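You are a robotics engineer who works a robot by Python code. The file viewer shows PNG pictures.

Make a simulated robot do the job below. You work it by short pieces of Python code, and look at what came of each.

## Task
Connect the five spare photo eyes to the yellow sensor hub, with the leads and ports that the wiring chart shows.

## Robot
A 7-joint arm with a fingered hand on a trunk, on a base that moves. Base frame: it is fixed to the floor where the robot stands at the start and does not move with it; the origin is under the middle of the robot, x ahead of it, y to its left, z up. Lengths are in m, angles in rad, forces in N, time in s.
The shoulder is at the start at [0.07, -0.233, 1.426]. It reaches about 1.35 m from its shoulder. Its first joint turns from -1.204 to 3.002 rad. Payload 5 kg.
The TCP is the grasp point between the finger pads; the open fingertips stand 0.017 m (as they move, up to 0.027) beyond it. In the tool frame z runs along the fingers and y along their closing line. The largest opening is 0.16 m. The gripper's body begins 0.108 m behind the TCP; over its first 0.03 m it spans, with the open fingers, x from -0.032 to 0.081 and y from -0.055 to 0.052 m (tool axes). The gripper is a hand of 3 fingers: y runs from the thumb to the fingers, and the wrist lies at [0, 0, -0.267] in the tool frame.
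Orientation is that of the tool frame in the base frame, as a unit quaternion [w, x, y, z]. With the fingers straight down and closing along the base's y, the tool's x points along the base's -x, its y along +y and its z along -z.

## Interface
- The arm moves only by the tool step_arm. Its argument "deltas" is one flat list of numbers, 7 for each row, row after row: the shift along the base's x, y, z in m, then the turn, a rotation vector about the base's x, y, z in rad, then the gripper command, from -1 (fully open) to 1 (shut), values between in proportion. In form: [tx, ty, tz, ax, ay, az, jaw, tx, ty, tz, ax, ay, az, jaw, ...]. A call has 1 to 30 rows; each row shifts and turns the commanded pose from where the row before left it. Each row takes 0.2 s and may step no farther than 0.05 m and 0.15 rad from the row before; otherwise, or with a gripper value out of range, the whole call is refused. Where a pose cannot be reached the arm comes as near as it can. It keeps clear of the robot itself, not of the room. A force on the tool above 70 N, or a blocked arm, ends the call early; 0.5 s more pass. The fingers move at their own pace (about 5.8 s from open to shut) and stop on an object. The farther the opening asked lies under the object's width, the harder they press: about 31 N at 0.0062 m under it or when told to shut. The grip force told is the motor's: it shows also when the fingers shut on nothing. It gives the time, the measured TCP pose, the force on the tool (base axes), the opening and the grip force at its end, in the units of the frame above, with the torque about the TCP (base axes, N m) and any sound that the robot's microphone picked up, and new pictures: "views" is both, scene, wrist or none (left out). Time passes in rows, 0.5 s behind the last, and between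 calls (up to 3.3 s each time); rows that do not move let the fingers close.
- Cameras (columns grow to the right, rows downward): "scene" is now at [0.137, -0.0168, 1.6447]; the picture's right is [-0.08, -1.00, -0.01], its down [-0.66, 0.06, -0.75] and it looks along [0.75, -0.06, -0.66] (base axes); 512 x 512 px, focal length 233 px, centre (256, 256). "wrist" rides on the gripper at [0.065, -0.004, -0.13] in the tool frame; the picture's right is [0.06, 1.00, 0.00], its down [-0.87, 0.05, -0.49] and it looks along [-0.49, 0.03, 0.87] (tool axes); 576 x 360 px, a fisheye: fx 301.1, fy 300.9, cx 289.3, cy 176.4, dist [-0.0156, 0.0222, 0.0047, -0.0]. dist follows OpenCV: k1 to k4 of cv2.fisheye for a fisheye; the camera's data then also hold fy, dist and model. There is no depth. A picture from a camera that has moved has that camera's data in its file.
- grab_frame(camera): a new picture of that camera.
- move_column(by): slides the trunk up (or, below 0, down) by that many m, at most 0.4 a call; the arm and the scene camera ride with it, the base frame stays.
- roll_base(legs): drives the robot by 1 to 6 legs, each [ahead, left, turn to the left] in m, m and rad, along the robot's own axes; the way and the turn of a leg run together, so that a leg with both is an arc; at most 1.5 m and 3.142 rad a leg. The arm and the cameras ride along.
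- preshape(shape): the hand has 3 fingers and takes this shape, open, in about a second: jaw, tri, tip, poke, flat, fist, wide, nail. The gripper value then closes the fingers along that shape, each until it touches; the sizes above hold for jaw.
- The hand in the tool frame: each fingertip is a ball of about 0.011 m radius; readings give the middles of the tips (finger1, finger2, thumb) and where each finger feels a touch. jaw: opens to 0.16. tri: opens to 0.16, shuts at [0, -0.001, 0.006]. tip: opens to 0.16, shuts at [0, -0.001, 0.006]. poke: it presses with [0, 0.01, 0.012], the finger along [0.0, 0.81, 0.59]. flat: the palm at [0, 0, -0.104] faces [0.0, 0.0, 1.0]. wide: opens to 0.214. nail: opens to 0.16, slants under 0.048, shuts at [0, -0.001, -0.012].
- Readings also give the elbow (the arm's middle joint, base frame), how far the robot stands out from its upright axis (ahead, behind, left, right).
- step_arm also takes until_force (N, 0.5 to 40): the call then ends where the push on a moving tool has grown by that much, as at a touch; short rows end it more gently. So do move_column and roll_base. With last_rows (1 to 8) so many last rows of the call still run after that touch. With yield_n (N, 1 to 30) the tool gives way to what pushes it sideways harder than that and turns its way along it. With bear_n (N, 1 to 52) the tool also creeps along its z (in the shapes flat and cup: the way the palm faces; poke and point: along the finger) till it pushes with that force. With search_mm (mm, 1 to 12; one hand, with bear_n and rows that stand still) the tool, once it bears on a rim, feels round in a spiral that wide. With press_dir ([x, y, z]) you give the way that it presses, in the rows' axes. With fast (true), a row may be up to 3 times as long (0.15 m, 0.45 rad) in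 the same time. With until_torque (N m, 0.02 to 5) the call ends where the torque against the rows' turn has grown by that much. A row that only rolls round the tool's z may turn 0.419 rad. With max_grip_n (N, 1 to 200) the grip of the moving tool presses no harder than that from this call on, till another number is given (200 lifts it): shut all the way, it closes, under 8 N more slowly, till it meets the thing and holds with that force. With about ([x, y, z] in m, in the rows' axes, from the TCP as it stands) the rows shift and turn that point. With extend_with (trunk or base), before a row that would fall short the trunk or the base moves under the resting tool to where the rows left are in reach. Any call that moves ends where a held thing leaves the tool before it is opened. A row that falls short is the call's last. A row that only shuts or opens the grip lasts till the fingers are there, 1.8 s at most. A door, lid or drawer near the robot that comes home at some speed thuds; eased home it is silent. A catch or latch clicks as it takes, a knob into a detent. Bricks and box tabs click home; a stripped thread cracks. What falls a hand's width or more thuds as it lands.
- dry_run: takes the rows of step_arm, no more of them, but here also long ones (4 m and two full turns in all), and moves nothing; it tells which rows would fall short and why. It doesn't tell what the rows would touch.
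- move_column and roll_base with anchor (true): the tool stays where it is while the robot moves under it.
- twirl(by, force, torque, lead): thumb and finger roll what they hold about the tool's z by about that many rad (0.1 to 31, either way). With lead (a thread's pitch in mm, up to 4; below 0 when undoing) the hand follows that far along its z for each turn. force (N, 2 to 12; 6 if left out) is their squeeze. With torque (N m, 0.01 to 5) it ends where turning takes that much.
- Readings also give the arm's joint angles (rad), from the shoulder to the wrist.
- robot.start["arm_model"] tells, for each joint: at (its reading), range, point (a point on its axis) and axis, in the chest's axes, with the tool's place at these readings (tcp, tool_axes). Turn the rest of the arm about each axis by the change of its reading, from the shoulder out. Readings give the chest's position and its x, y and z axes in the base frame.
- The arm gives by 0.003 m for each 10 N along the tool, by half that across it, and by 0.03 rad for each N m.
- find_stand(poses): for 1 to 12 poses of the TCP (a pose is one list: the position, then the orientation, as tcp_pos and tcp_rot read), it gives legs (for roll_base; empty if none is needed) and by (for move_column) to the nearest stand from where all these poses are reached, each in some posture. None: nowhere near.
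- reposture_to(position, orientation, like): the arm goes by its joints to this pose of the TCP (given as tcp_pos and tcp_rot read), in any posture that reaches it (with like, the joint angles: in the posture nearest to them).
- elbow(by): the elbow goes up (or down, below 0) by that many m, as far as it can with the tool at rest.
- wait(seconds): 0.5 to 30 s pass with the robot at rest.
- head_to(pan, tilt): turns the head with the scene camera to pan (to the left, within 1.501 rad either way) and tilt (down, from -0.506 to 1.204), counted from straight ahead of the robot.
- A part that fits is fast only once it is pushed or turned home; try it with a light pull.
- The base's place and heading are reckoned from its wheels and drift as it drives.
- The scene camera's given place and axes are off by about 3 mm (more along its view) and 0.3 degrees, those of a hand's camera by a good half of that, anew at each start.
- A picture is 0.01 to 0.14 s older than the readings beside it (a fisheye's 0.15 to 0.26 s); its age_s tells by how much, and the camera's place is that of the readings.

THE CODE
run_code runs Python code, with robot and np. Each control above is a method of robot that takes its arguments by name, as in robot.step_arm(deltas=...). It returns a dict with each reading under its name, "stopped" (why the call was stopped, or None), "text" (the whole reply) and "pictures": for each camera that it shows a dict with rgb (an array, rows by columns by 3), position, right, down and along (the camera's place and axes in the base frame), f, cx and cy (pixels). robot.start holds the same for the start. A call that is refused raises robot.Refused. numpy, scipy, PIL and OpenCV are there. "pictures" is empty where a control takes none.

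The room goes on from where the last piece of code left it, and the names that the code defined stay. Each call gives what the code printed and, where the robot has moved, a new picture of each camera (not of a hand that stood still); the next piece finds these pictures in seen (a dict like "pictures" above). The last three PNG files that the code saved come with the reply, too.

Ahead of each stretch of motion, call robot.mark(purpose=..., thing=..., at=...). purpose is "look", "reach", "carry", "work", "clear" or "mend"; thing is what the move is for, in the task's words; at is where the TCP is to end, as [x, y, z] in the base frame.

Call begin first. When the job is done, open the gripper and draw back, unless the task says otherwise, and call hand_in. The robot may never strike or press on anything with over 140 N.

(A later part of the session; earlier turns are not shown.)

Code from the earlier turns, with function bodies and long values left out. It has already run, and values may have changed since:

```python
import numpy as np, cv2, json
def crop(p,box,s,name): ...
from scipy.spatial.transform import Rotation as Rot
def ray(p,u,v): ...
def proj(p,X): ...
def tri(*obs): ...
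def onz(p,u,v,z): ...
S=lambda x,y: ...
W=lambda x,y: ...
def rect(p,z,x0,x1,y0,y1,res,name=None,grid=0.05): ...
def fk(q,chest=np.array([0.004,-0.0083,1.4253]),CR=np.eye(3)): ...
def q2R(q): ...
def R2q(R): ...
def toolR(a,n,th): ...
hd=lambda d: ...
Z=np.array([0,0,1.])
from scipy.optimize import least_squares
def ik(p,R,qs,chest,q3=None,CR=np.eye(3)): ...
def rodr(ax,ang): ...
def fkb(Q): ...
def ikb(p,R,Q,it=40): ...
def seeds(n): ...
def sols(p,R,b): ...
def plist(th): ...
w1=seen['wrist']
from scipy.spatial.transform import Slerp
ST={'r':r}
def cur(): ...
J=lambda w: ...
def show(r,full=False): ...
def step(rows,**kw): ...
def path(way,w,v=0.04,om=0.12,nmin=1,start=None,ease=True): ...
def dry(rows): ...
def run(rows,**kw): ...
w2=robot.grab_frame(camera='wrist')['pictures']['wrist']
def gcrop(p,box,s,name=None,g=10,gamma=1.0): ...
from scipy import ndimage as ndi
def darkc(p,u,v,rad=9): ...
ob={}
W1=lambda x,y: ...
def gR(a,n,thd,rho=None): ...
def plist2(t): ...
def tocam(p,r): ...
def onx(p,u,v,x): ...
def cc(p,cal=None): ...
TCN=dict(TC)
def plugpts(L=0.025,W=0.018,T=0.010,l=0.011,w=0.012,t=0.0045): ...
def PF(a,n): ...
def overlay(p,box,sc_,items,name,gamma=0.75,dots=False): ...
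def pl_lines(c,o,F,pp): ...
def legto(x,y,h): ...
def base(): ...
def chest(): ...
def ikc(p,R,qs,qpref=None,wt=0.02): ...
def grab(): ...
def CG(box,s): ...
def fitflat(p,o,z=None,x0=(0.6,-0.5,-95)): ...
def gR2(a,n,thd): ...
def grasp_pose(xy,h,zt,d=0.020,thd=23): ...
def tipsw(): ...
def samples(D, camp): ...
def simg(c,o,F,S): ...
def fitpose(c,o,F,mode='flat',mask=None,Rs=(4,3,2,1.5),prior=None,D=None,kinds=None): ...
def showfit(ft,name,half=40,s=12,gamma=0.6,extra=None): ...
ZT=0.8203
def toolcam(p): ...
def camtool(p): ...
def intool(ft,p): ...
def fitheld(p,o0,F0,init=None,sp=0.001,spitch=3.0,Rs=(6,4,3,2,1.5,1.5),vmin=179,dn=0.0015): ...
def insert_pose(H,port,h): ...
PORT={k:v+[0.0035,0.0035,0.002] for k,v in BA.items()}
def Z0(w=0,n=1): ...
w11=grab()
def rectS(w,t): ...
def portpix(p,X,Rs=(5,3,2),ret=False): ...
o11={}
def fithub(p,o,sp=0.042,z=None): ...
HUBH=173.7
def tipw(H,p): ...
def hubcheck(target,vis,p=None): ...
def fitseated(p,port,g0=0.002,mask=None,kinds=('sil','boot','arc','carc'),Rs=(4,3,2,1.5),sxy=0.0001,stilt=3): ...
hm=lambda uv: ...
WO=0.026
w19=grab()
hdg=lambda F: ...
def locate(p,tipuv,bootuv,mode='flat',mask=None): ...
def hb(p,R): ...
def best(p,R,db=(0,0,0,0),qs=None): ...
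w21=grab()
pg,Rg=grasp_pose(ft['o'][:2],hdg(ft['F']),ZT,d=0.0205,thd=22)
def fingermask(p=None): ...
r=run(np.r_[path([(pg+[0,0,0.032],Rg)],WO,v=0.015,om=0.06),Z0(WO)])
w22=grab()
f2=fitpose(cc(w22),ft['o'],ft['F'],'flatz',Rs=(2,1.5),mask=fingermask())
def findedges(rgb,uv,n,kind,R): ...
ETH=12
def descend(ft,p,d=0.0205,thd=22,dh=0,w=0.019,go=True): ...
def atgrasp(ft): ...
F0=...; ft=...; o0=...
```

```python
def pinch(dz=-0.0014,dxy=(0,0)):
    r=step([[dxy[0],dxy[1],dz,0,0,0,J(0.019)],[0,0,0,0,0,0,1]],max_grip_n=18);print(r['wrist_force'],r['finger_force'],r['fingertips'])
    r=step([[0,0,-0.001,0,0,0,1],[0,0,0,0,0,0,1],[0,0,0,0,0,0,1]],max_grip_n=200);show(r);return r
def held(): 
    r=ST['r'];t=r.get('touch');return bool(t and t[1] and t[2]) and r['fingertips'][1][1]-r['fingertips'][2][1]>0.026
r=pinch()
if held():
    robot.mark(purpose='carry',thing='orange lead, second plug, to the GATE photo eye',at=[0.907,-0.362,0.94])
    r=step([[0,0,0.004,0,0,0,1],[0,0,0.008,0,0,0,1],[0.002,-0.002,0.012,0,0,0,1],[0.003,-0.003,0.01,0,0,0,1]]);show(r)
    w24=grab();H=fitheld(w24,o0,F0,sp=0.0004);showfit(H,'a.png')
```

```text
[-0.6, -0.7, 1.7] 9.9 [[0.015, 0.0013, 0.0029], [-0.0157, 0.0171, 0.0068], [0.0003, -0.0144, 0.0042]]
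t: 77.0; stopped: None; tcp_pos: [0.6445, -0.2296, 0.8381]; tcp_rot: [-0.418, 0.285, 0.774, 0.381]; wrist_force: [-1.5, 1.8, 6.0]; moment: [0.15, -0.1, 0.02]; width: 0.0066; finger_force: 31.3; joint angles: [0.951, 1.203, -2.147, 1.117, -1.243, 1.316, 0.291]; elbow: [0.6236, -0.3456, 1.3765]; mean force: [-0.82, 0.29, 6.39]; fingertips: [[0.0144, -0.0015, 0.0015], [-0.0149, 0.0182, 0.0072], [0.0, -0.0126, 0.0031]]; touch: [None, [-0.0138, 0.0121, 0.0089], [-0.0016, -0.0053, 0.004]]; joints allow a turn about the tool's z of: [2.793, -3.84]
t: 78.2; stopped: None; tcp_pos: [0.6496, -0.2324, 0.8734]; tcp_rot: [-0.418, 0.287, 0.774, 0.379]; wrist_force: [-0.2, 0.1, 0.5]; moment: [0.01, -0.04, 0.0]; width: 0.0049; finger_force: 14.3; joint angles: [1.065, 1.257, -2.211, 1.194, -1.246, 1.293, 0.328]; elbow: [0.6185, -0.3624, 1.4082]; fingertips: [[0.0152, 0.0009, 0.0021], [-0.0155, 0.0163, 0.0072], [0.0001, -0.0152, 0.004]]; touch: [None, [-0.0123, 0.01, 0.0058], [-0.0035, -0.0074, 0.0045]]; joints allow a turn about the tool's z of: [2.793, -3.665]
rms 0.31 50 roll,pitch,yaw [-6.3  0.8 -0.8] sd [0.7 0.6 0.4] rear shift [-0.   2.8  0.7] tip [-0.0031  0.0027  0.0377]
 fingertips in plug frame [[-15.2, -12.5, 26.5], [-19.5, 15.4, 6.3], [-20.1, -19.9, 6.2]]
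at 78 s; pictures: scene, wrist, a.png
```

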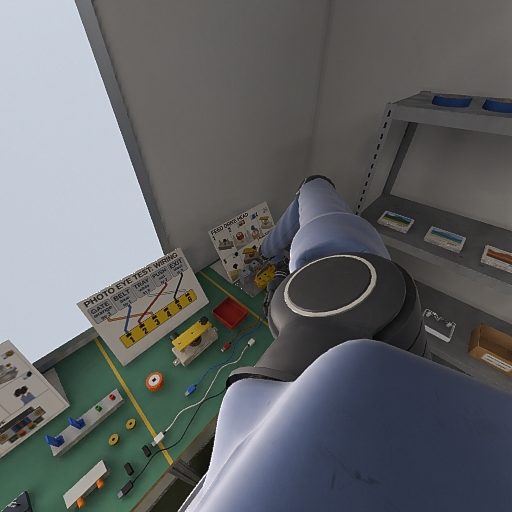

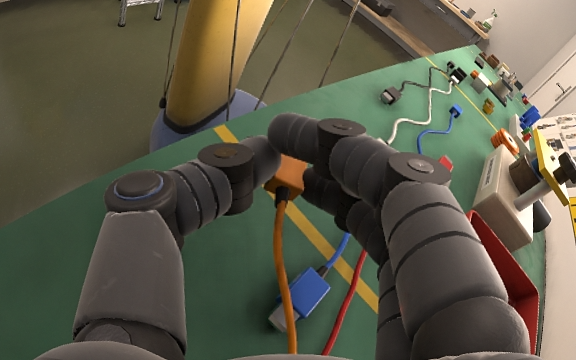

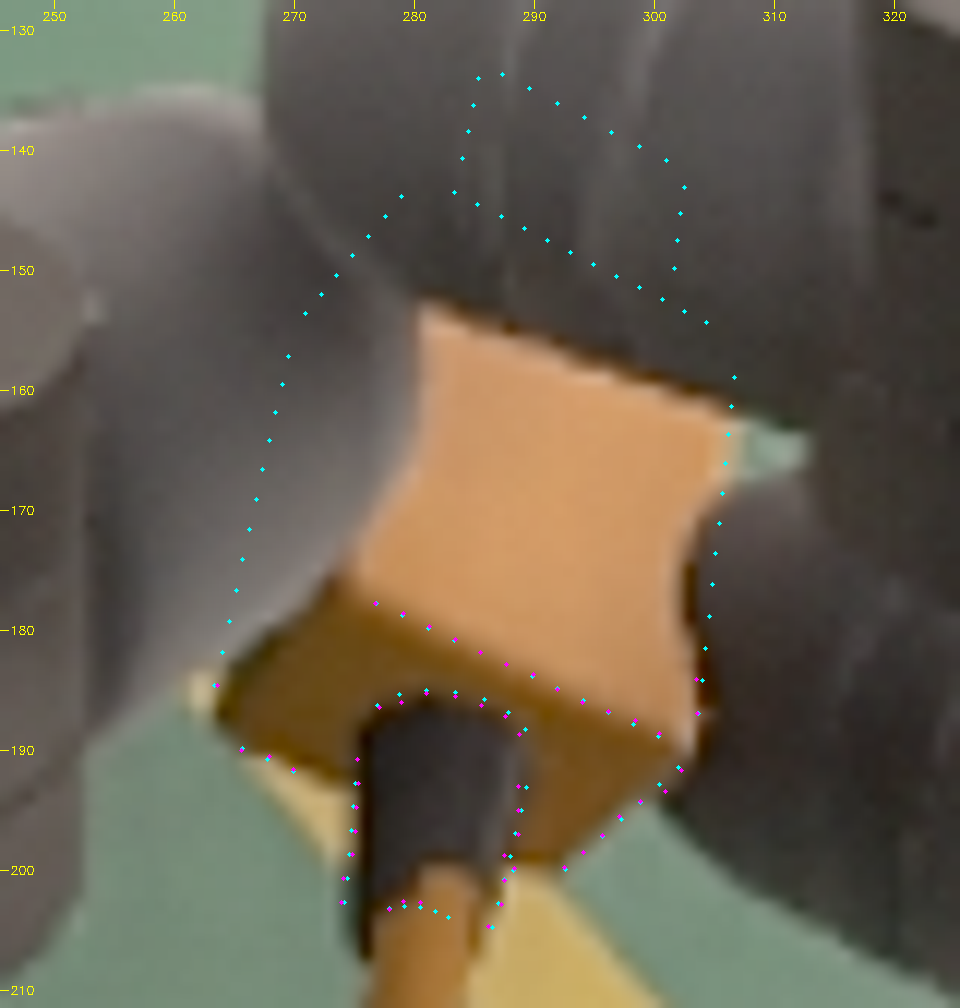

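```python
def fitheld(p,o0,F0,init=None,sp=0.001,spitch=3.0,Rs=(6,4,3,2,1.5,1.5),dn=0.0015,side=True,kinds=None):
    rear=np.array([-0.026,0,0]);r0=o0+F0@rear;tp=np.array(ST['r']['fingertips']);c=toolcam(p)
    def prior(a,B):
        d=F0.T@(a+B@rear-r0);rv=np.degrees(Rot.from_matrix(F0.T@B).as_rotvec());u=B.T@(tp[1]-tp[2]);m=B.T@((tp[1]+tp[2])/2-a)
        return np.tile(0.3*np.array([d[0]/sp,(d[2]-dn)/sp,(m[1]+0.001)/0.001,rv[1]/spitch,rv[0]/10,rv[2]/10,u[2]/0.001,u[0]/0.0015])/3,9)
    o,F=init or (o0+F0[:,1]*0.003,F0);v0=proj(c,r0)[1]
    mask=lambda uv:((uv[:,1]-0.35*(uv[:,0]-280)>v0-17)&((uv[:,0]>275)|(uv[:,1]>v0-7)))|(side&(uv[:,0]>298)&(uv[:,1]>163.5)&(uv[:,1]<167))
    ft=fitpose(c,o,F,'free',mask=mask,Rs=Rs,prior=prior,kinds=kinds)
    print('rms',ft['rms'],ft['N'],'roll,pitch,yaw',np.degrees(Rot.from_matrix(F0.T@ft['F']).as_rotvec()).round(1),'rear shift',(1e3*F0.T@(ft['o']+ft['F']@rear-r0)).round(1),'tip',ft['o']+ft['F']@[0.012,0,0])
    print(' fingertips in plug frame',(1e3*(tp-ft['o'])@ft['F']).round(1).tolist())
    return ft
H=fitheld(w24,o0,F0,sp=0.0006)
EY=['GATE','BELT','TRAY','PUSH','EXIT']
for i,n in enumerate(EY): PORT[n]=np.array([0.920,-0.3565,0.902])-i*0.074*hd(HUBH-90)
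ph,Rh=insert_pose(H,PORT['GATE'],0.05)
p,R=cur();mid=Slerp([0,1],Rot.from_matrix([R,Rh]))([0.5]).as_matrix()[0]
rows=path([([0.76,-0.30,0.975],mid),(ph,Rh)],0,v=0.03,om=0.11)
t=dry(np.r_[rows,[[0,0,-0.062,0,0,0,1]]]);print(len(rows),t)
if 'every row' in t:
    r=run(np.r_[rows,Z0()]);show(r);w25=grab()
    H2=fitheld(w25,o0,F0,init=(H['o'],H['F']),sp=0.0006);showfit(H2,'a.png');gcrop(w25,(0,0,576,360),2,'b.png',g=50)
```

```text
rms 0.37 53 roll,pitch,yaw [-5.9  0.2 -0.4] rear shift [-0.1  2.8  0.9] tip [-0.0028  0.0031  0.0374]
 fingertips in plug frame [[-15.0, -12.4, 26.3], [-19.2, 15.4, 5.9], [-20.0, -19.9, 6.1]]
17 every row is in reach
fingertips at the last pose, as now bent (base frame): [[0.893, -0.367, 0.916], [0.915, -0.341, 0.92], [0.912, -0.376, 0.921]]
t: 83.0; stopped: None; tcp_pos: [0.9054, -0.3616, 0.9847]; tcp_rot: [0.183, -0.179, 0.967, -0.02]; wrist_force: [-0.3, -0.4, -0.6]; moment: [-0.02, -0.01, 0.0]; width: 0.0023; finger_force: 13.5; joint angles: [1.44, 1.74, -1.915, 1.808, -0.733, -0.131, -0.211]; elbow: [0.399, -0.4299, 1.5242]; fingertips: [[0.0145, -0.0019, 0.0016], [-0.0149, 0.0157, 0.0065], [-0.0004, -0.0146, 0.0051]]; touch: [None, [-0.0117, 0.0102, 0.0066], [-0.0028, -0.0064, 0.0046]]; joints allow a turn about the tool's z of: [3.316, -2.793]
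rms 0.43 53 roll,pitch,yaw [-5.2 -0.2 -0.3] rear shift [-0.3  2.3  1.7] tip [-0.0017  0.003   0.0368]
 fingertips in plug frame [[-15.6, -13.7, 24.0], [-19.5, 15.2, 5.4], [-18.9, -18.4, 5.0]]
at 83 s; pictures: scene, wrist, a.png, b.png
```

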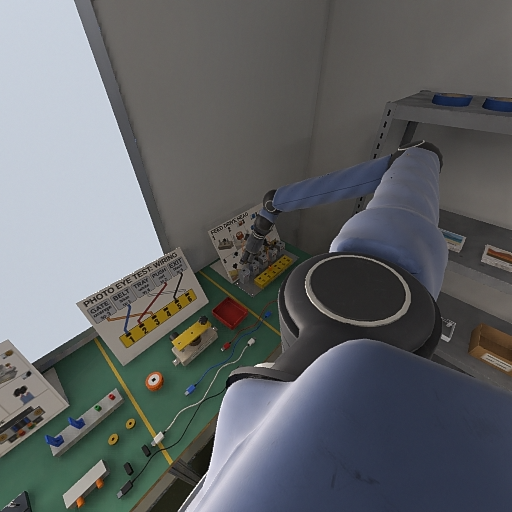

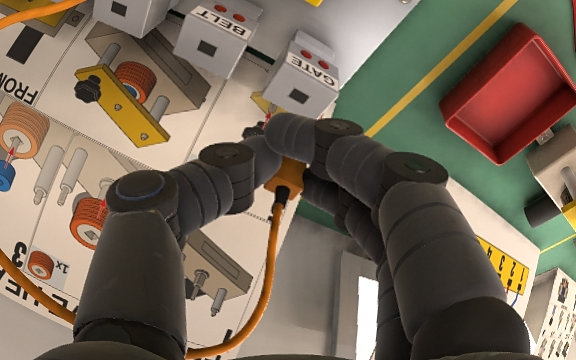

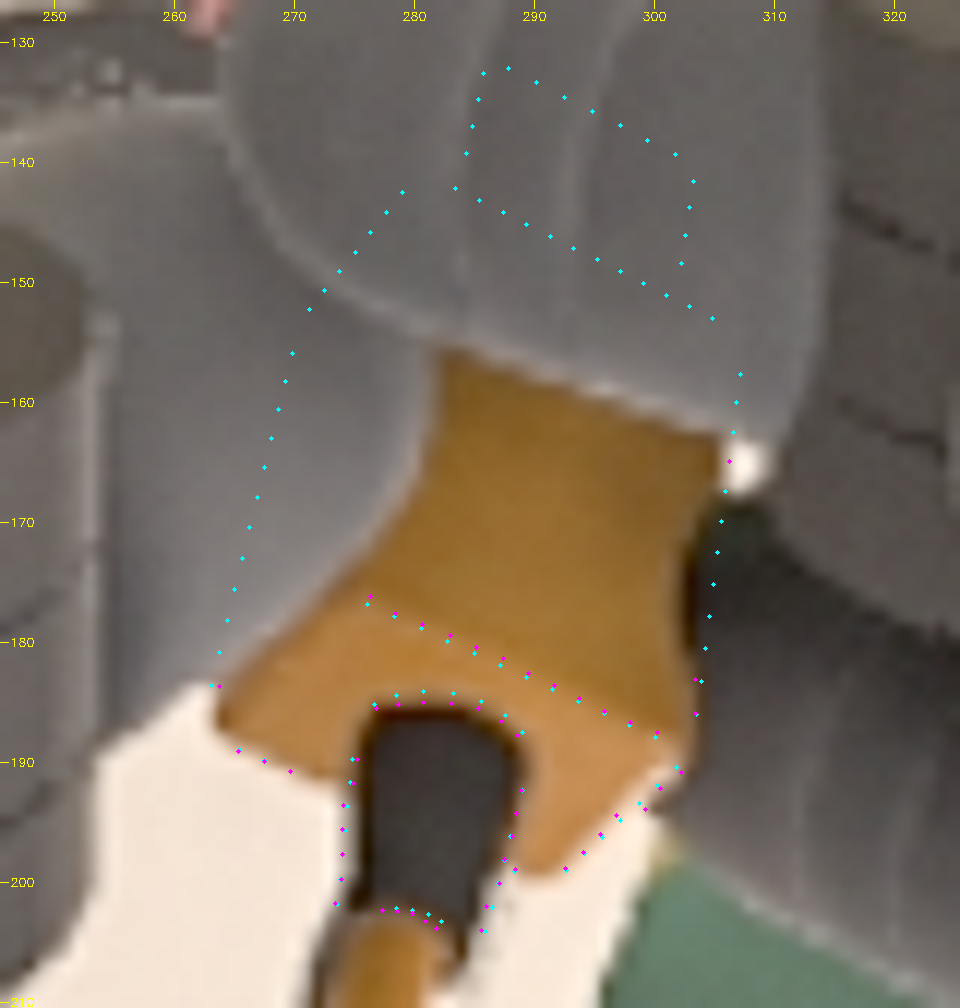

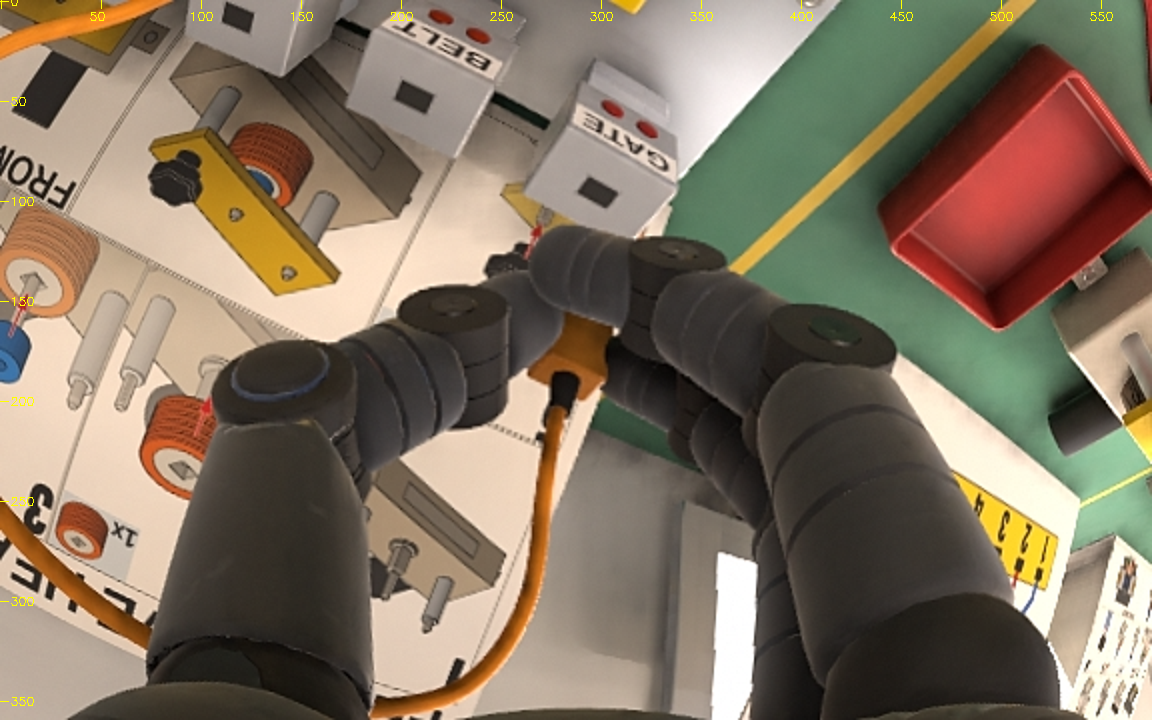

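```python
def meas(p,d):
    c=cc(p);o={}
    for n,uv in d.items():
        q=portpix(p,onz(c,*uv,0.856 if n[0]=='p' else 0.902),Rs=(3,2,1.5));o[n]=q[0]
        if q[3]>0.25: print('doubt',n,q)
    return o
o25=meas(w25,dict(GATE=(298,95),BELT=(206.5,48),TRAY=(118.5,8)))
o19=meas(w19,dict(p6=(98,77),p5=(152,100),p4=(207,124),EXIT=(22.5,158.5),BELT=(271,252),GATE=(335.7,269.3)))
o2=meas(w2,{n:o[0][1:] for n,o in ob.items() if o[0][0] is w2 and n!='scr'})
o1=meas(w1,{n:[x for x in o if x[0] is w1][0][1:] for n,o in ob.items() if any(x[0] is w1 for x in o)})
def rigpts(y,g):
    u=hd(y[3]-90);b=hd(y[3]-180);P={f'p{i}':y[:3]+(3.5-i)*0.042*u for i in range(1,7)}
    for i,n in enumerate(EY): P[n]=y[:3]+((2-i)*g[0]+g[1])*u+g[2]*b+g[3]*Z
    return P
VS=[(w1,o1),(w2,o2),(w11,o11),(w19,o19),(w25,o25)]
def f(x):
    e=[]
    for (p,o),y in zip(VS,x[4:].reshape(-1,6)):
        P=rigpts(y,x[:4]);c=cc(p);T=Rot.from_rotvec([y[4],y[5],0]).as_matrix()
        e+=[proj(c,y[:3]+T@(P[n]-y[:3]))-uv for n,uv in o.items()]+[y[4:]/0.005*0.2]
    return np.concatenate(e)
s=least_squares(f,np.r_[0.074,0,0.07,0.045,np.tile([0.836,-0.495,0.856,174,0,0],5)],x_scale='jac');RIG=s.x[:4];print(RIG,s.x[4:].reshape(-1,6),s.fun.round(1))
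```

```text
doubt GATE (array([336.3477, 267.8325]), np.float64(8.2), np.float64(0.9), 0.65)
[0.0751 0.     0.0693 0.0437] [[  0.8327  -0.4981   0.8557 173.7738  -0.0007  -0.0015]
 [  0.8312  -0.4971   0.8573 173.802   -0.0008   0.0007]
 [  0.8373  -0.495    0.8565 173.5976  -0.0043  -0.0002]
 [  0.836   -0.4939   0.8556 173.7029  -0.0045   0.0022]
 [  0.8373  -0.4986   0.8573 173.8197  -0.0007   0.0001]] [ 0.   0.  -0.   0.  -0.  -0.1 -0.   0.  -0.  -0.   0.  -0.  -0.1 -0.   0.   0.1  0.   0.  -0.  -0.1  0.1  0.  -0.   0.  -0.  -0.   0.  -0.  -0.
  0.  -0.1  0.1  0.  -0.1  0.  -0.  -0.   0.   0.1 -0.1 -0.   0.1 -0.   0.2 -0.1  0.1 -0.2  0.2  0.3 -0.3 -0.1 -0.1  0.1 -0.1 -0.2 -0.  -0.1  0.
 -0.  -0.   0.1 -0.2  0.   0.2  0.2 -0.6 -0.3  0.7 -0.2  0.1  0.   0.  -0.  -0.   0.   0.  -0.   0. ]
at 83 s; pictures: none, as the robot has not moved
```

```python
RIG=np.array([0.075,0,0.0692,0.0438]);HUBH=173.75
def rigfit(p,o):
    c=cc(p);y0=np.r_[(PORT['p3']+PORT['p4'])/2,HUBH]
    s=least_squares(lambda y:np.concatenate([proj(c,rigpts(y,RIG)[n])-uv for n,uv in o.items()]+[[(y[3]-HUBH)/0.2*0.15,(y[2]-0.8562)/0.001*0.15]]),y0,x_scale=[.001,.001,.001,1])
    return s.x,s.fun,rigpts(s.x,RIG)
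def rigcheck(target,vis,p=None,quiet=False):
    p=p or grab();o={}
    for n in vis:
        q=portpix(p,PORT[n])
        if q[3]>0.3 or abs(q[1]-13.1)>0.7 or abs(q[2]-9.1)>0.9: print('dropped',n,q)
        else: o[n]=q[0]
    x,e,P=rigfit(p,o);t,F=tipw(H,p);PORT.update(P)
    rv=Rot.from_matrix(F@PF(-Z,hd(x[3])).T).as_rotvec()
    print('rig',x,round(abs(e).max(),2),list(o),'tip-port mm',(1e3*(t-P[target])).round(1),'rot',np.degrees(rv).round(1))
    return p,t-P[target],rv
H=H2
PORT.update(rigfit(w25,o25)[2])
ph,Rh=insert_pose(H,PORT['GATE'],0.004)
robot.mark(purpose='carry',thing='orange lead, second plug, to the GATE photo eye',at=ph.tolist())
r=run(np.r_[path([(ph,Rh)],0,v=0.012,start=camtool(w25)),Z0()]);show(r)
w26,d,rv=rigcheck('GATE',('BELT','TRAY'))
H2=fitheld(w26,o0,F0,init=(H['o'],H['F']),sp=0.0006);showfit(H2,'a.png');
```

```text
t: 84.4; stopped: None; tcp_pos: [0.9066, -0.3625, 0.9395]; tcp_rot: [0.186, -0.175, 0.967, -0.022]; wrist_force: [-0.7, -0.1, 0.5]; moment: [0.03, -0.01, 0.0]; width: 0.0023; finger_force: 14.5; joint angles: [1.381, 1.693, -1.972, 1.768, -0.607, -0.134, -0.208]; elbow: [0.4241, -0.4249, 1.5176]; fingertips: [[0.0145, -0.0019, 0.0016], [-0.0149, 0.0157, 0.0065], [-0.0004, -0.0146, 0.0051]]; touch: [None, [-0.0114, 0.0099, 0.0069], [-0.0024, -0.0066, 0.0049]]; joints allow a turn about the tool's z of: [3.142, -2.793]
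rig [  0.8361  -0.4977   0.8576 173.7909] 0.21 ['BELT', 'TRAY'] tip-port mm [-1.8 -1.3  3.4] rot [ 0.1 -0.1 -0.1]
rms 0.51 52 roll,pitch,yaw [-6.2 -1.4 -1.4] rear shift [-0.6  2.1  2. ] tip [-0.0005  0.0026  0.0361]
 fingertips in plug frame [[-14.6, -13.7, 23.3], [-19.4, 15.4, 5.2], [-18.2, -18.2, 4.2]]
at 84 s; pictures: scene, wrist, a.png
```

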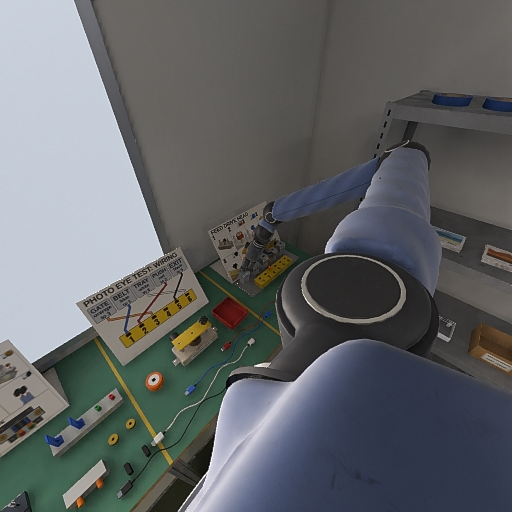

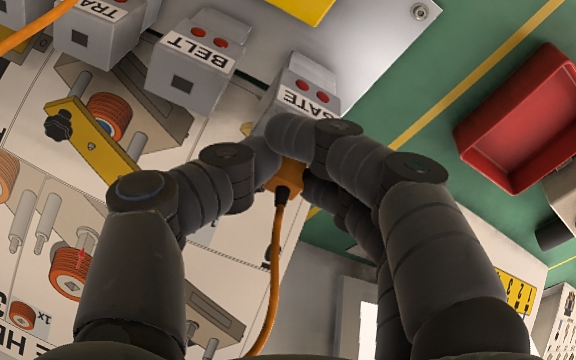

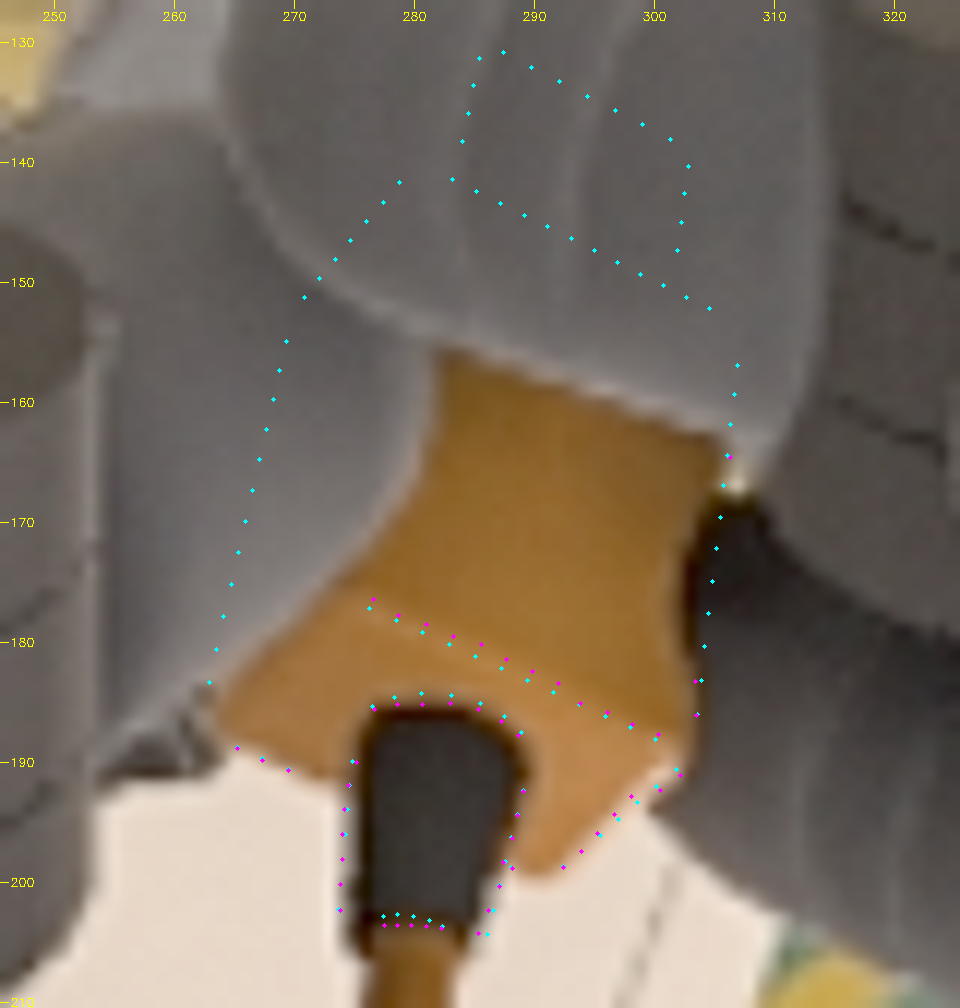

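```python
def enter(d,n=16):
    rows=[[-d[0],-d[1],-0.0005,0,0,0,1]]+[[0,0,-0.001,0,0,0,1]]*n
    r=step(rows,until_force=4);show(r);return r
robot.mark(purpose='work',thing='orange lead, plug into the GATE photo eye',at=(cur()[0]-d+[0,0,-0.012]).tolist())
r=enter(d+[0,-0.0003,0])
w27,d,rv=rigcheck('GATE',('BELT','TRAY'))
H2=fitheld(w27,o0,F0,init=(H['o'],H['F']),sp=0.0006);showfit(H2,'a.png');
```

```text
t: 87.6; stopped: stopped in row 13: the force on the tool changed by as much as was asked; the commanded pose now lies on the row's line, as far along as the tool got; tcp_pos: [0.9106, -0.3608, 0.9291]; tcp_rot: [0.186, -0.175, 0.967, -0.022]; wrist_force: [-0.2, -0.5, -0.9]; moment: [-0.04, 0.03, 0.0]; width: 0.003; finger_force: 27.7; joint angles: [1.367, 1.676, -1.981, 1.756, -0.586, -0.133, -0.202]; elbow: [0.4323, -0.4243, 1.5153]; fingertips: [[0.0148, -0.0039, 0.0014], [-0.0149, 0.0157, 0.0065], [-0.0001, -0.0131, 0.0034]]; touch: [None, [-0.0121, 0.0101, 0.0066], [-0.0014, -0.0074, 0.0048]]; joints allow a turn about the tool's z of: [3.142, -2.793]; stopped in row 13: the force on the tool changed by as much as was asked; the commanded pose now lies on the row's line, as far along as the tool got
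rig [  0.8362  -0.498    0.8561 173.9605] 0.16 ['BELT', 'TRAY'] tip-port mm [ 2.4  0.1 -5.8] rot [ 0.  -0.1 -0.1]
rms 0.46 53 roll,pitch,yaw [-9.2 -0.1 -2.6] rear shift [-0.5  2.9  1.4] tip [-0.0016  0.0021  0.0367]
 fingertips in plug frame [[-15.1, -17.5, 22.6], [-19.9, 14.4, 6.7], [-19.4, -18.1, 5.5]]
at 88 s; pictures: scene, wrist, a.png
```

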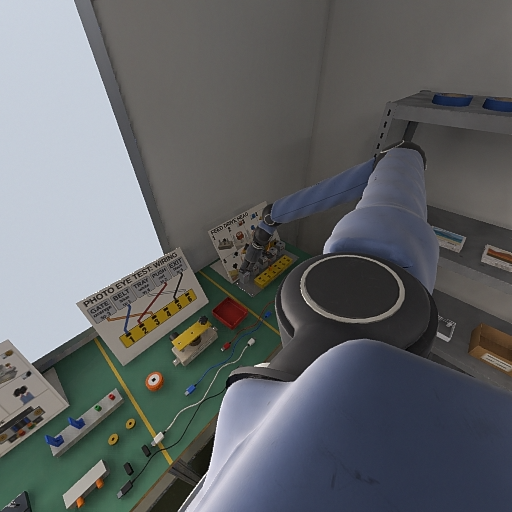

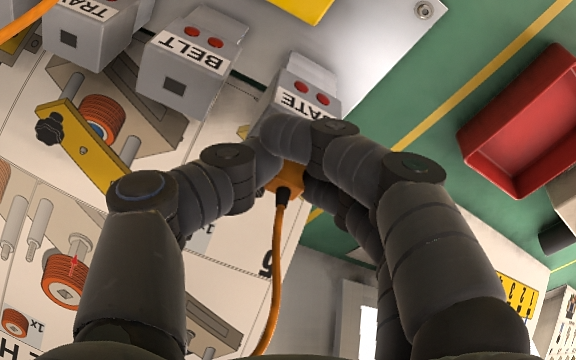

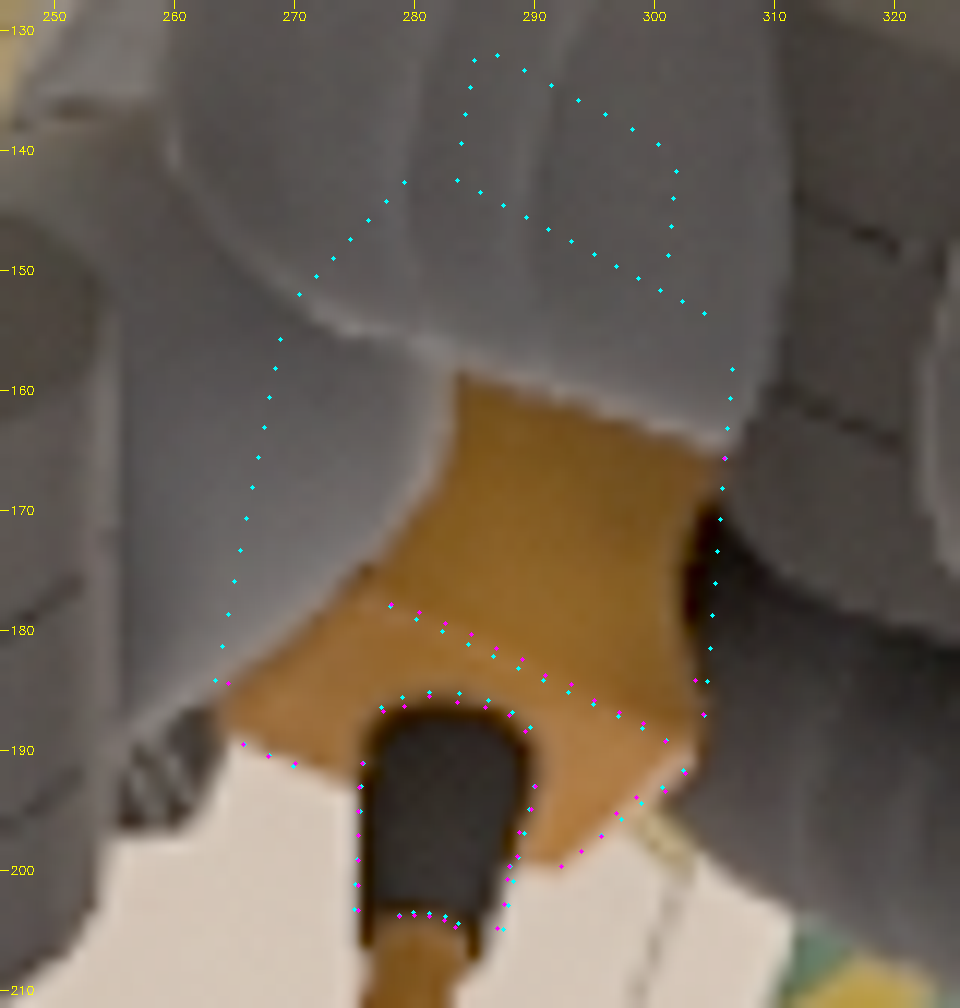

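```python
AK=('sil','boot','arc','carc','ridge')
hm=lambda uv:(uv[:,1]-0.35*(uv[:,0]-280)>174)&((uv[:,0]>275)|(uv[:,1]>185))
def fitseated(p,port,g0=0.002,mask=None,kinds=AK,Rs=(5,4,3,2,1.5),sxy=0.0001,stilt=3):
    F0=PF(-Z,hd(HUBH));port=np.array(port)
    def prior(a,B):
        rv=np.degrees(Rot.from_matrix(F0.T@B).as_rotvec());m=a+B[:,0]*(a[2]-port[2])
        return np.tile(np.r_[0.3*(m-port)[:2]/sxy,0.3*rv/stilt]/5,25)
    ft=fitpose(cc(p),port+[0,0,g0],F0,'free',mask=mask,Rs=Rs,prior=prior,kinds=kinds)
    ft['gap']=ft['o'][2]-port[2];ft['off']=(ft['o']-0.02*ft['F'][:,0]-port)[:2]
    print('gap mm',round(1e3*ft['gap'],1),'pinch off xy',(1e3*ft['off']).round(1),'roll,pitch,yaw',np.degrees(Rot.from_matrix(F0.T@ft['F']).as_rotvec()).round(1),'rms',ft['rms'],ft['N'])
    return ft
f1=fitseated(w27,PORT['GATE'],0.007,hm);f2=fitseated(w27,PORT['GATE'],0.007,hm,stilt=0.05);f3=fitseated(w27,PORT['GATE'],0.007,hm,sxy=0.003)
gcrop(w27,(220,50,370,160),8,'a.png');gcrop(w26,(220,50,370,160),8,'b.png');
print(camtool(w27)[0]-camtool(w26)[0])
```

```text
gap mm 7.8 pinch off xy [0.6 0.2] roll,pitch,yaw [-3.1 -1.1 -0.7] rms 0.48 50
gap mm 8.5 pinch off xy [0. 0.] roll,pitch,yaw [-0. -0. -0.] rms 0.54 50
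gap mm 7.3 pinch off xy [1.5 0.1] roll,pitch,yaw [-4.5  0.1 -2.5] rms 0.44 51
[ 0.0039  0.0014 -0.0106]
at 88 s; pictures: a.png, b.png
```

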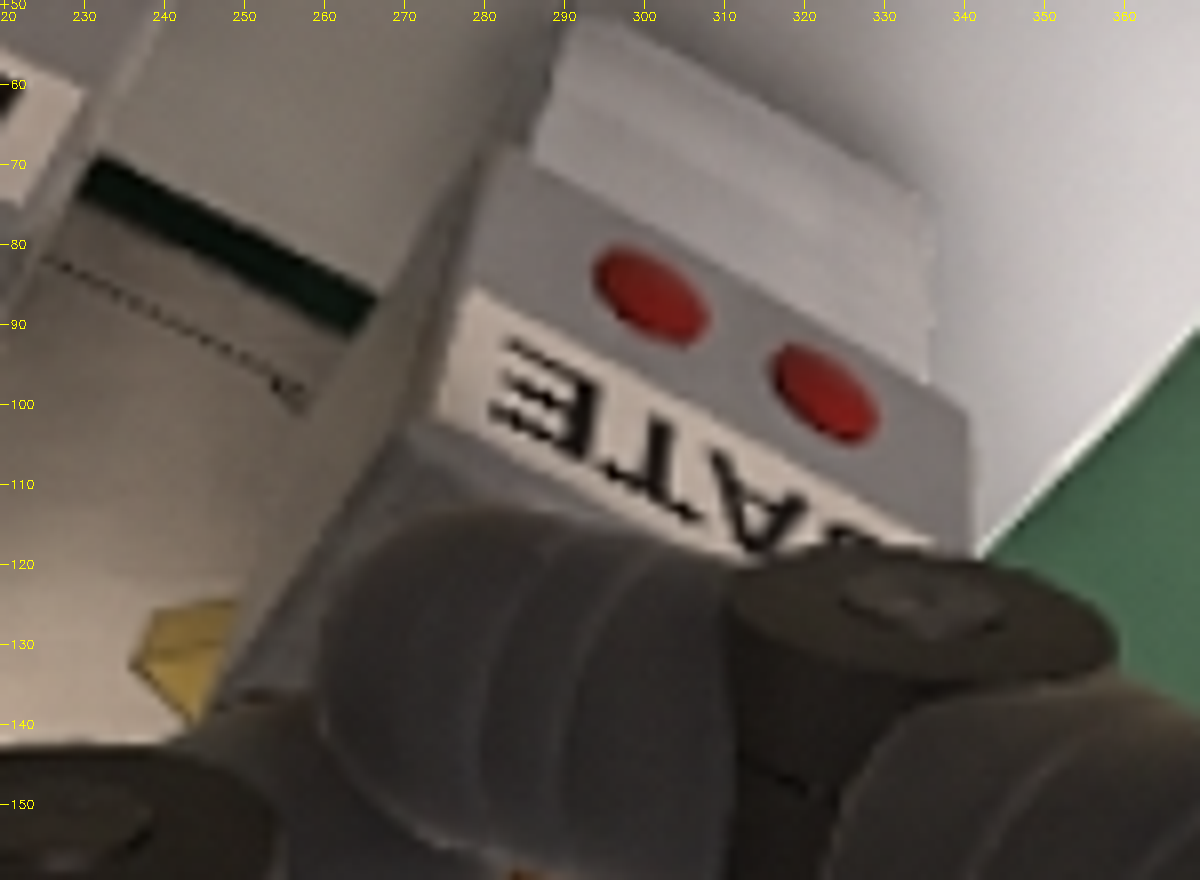

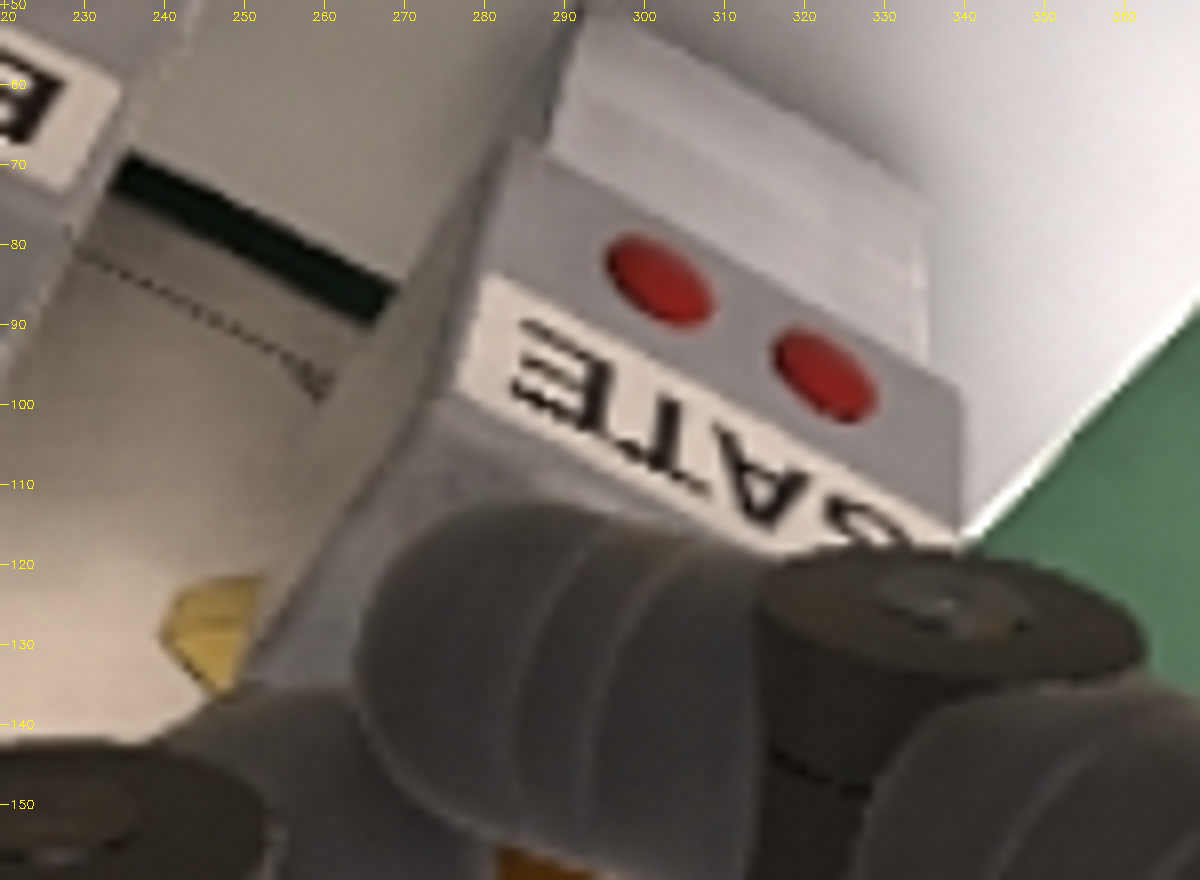

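```python
def press(dxy=(0,0),n=16,F=22,rot=(0,0,0)):
    rows=[[dxy[0]/2,dxy[1]/2,-0.0007,rot[0]/2,rot[1]/2,rot[2]/2,1]]*2+[[0,0,-0.0012,0,0,0,1]]*n
    r=step(rows,until_force=F);show(r);return r
r=press((-0.0013,0),13,24)
w28,d,rv=rigcheck('GATE',('BELT','TRAY'))
f1=fitseated(w28,PORT['GATE'],0.012+d[2],hm);f2=fitseated(w28,PORT['GATE'],0.012+d[2],hm,stilt=0.05);showfit(f1,'a.png');
```

```text
t: 90.8; stopped: None; tcp_pos: [0.9085, -0.3612, 0.9194]; tcp_rot: [0.19, -0.175, 0.966, -0.02]; wrist_force: [0.7, -1.8, 18.4]; moment: [0.09, -0.16, -0.01]; width: 0.0031; finger_force: 31.0; joint angles: [1.346, 1.665, -1.993, 1.744, -0.543, -0.129, -0.204]; elbow: [0.436, -0.4239, 1.5149]; fingertips: [[0.0155, -0.0055, 0.0009], [-0.0149, 0.0157, 0.0065], [-0.0001, -0.0131, 0.0034]]; touch: [None, [-0.0122, 0.0094, 0.0064], [-0.0018, -0.0063, 0.0039]]; joints allow a turn about the tool's z of: [3.142, -2.793]; heard: snap
rig [  0.8368  -0.4985   0.8574 173.9622] 0.18 ['BELT', 'TRAY'] tip-port mm [  1.    0.1 -15.8] rot [ 0.  -0.5 -0.1]
gap mm -1.7 pinch off xy [-0.4  0.4] roll,pitch,yaw [-3.4  1.4 -1.4] rms 0.54 52
gap mm -2.1 pinch off xy [-0.1  0.7] roll,pitch,yaw [-0.   0.  -0.1] rms 0.55 51
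at 91 s; pictures: scene, wrist, a.png
```

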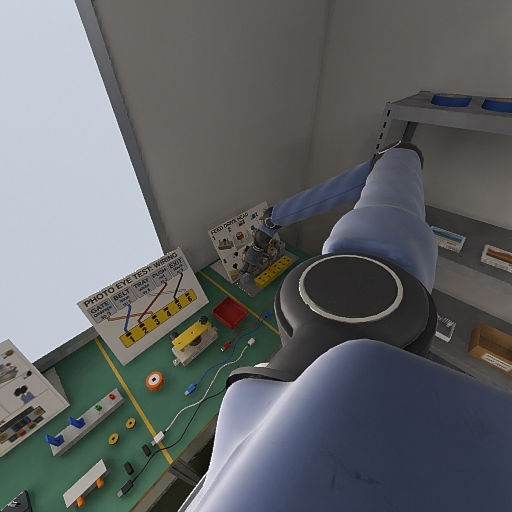

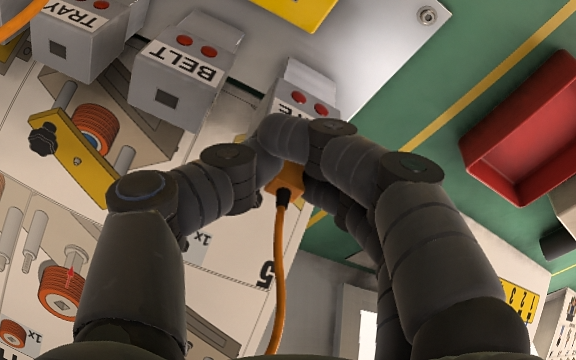

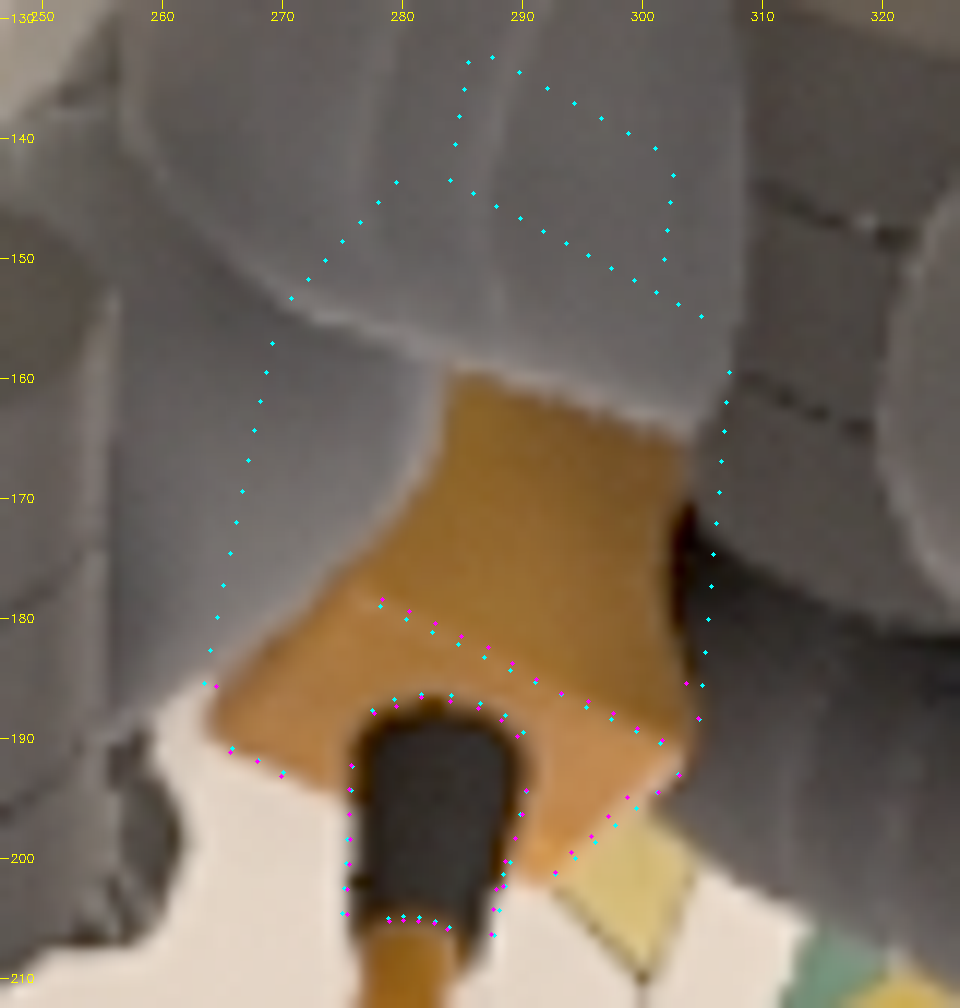

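```python
def pulltest(thing,Ft=-3.5):
    robot.mark(purpose='work',thing=thing,at=(cur()[0]+[0,0,0.002]).tolist())
    r=ST['r'];z0=r['tcp_pos'][2];dz=(r['wrist_force'][2]-Ft)*0.00036;n=int(np.ceil(dz/0.003))
    r=step([[0,0,dz/n,0,0,0,1]]*n);print(r['wrist_force'],round(r['tcp_pos'][2]-z0,4),r.get('heard'))
    for i in range(4):
        if r['wrist_force'][2]<Ft+0.7: break
        r=step([[0,0,float(np.clip((r['wrist_force'][2]-Ft)*0.00036,0.001,0.003)),0,0,0,1]]);print(r['wrist_force'],round(r['tcp_pos'][2]-z0,4),r.get('heard'))
    return r['wrist_force'][2]<Ft+0.7 and r['tcp_pos'][2]-z0<0.0035
ok=pulltest('orange lead, light pull at the GATE photo eye');print(ok)
w29,d,rv=rigcheck('GATE',('BELT','TRAY'));f2=fitseated(w29,PORT['GATE'],0.012+d[2],hm,stilt=1)
if ok:
    robot.mark(purpose='clear',thing='orange lead, plug in the GATE photo eye',at=(cur()[0]+[-0.04,0.004,0.03]).tolist())
    r=step([[0,0,0,0,0,0,J(WO)]]);show(r)
    w30,d,rv=rigcheck('GATE',('BELT','TRAY'));f2=fitseated(w30,PORT['GATE'],0,stilt=1);showfit(f2,'a.png');gcrop(w30,(235,110,345,220),10,'b.png',gamma=0.6)
```

```text
[1.9, -2.4, 0.5] 0.0004 None
[1.8, -0.5, -2.8] 0.0007 None
[4.1, -1.0, -3.5] 0.0008 None
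True
rig [  0.8358  -0.498    0.857  173.8108] 0.12 ['BELT', 'TRAY'] tip-port mm [  0.9   0.2 -14.4] rot [ 0.2 -0.1 -0.1]
gap mm -1.3 pinch off xy [-0.1  0.4] roll,pitch,yaw [-1.2  0.5 -1.2] rms 0.42 50
t: 94.0; stopped: None; tcp_pos: [0.9087, -0.3607, 0.92]; tcp_rot: [0.186, -0.176, 0.966, -0.02]; wrist_force: [0.1, -0.6, 0.3]; moment: [0.01, -0.02, 0.0]; width: 0.026; finger_force: 0.1; joint angles: [1.346, 1.669, -1.983, 1.749, -0.562, -0.133, -0.202]; elbow: [0.4345, -0.4261, 1.5152]; mean force: [1.14, 0.06, -0.84]; fingertips: [[0.015, 0.0216, 0.0058], [-0.0154, 0.025, 0.0066], [0.0006, -0.0247, 0.0043]]; joints allow a turn about the tool's z of: [3.142, -2.793]
rig [  0.8368  -0.498    0.8568 173.7869] 0.09 ['BELT', 'TRAY'] tip-port mm [  0.2  -0.4 -14.3] rot [ 0.2 -0.1 -0. ]
gap mm -0.8 pinch off xy [-0.4  0.2] roll,pitch,yaw [ 1.3  1.8 -0.4] rms 0.54 90
at 94 s; pictures: scene, wrist, a.png, b.png
```

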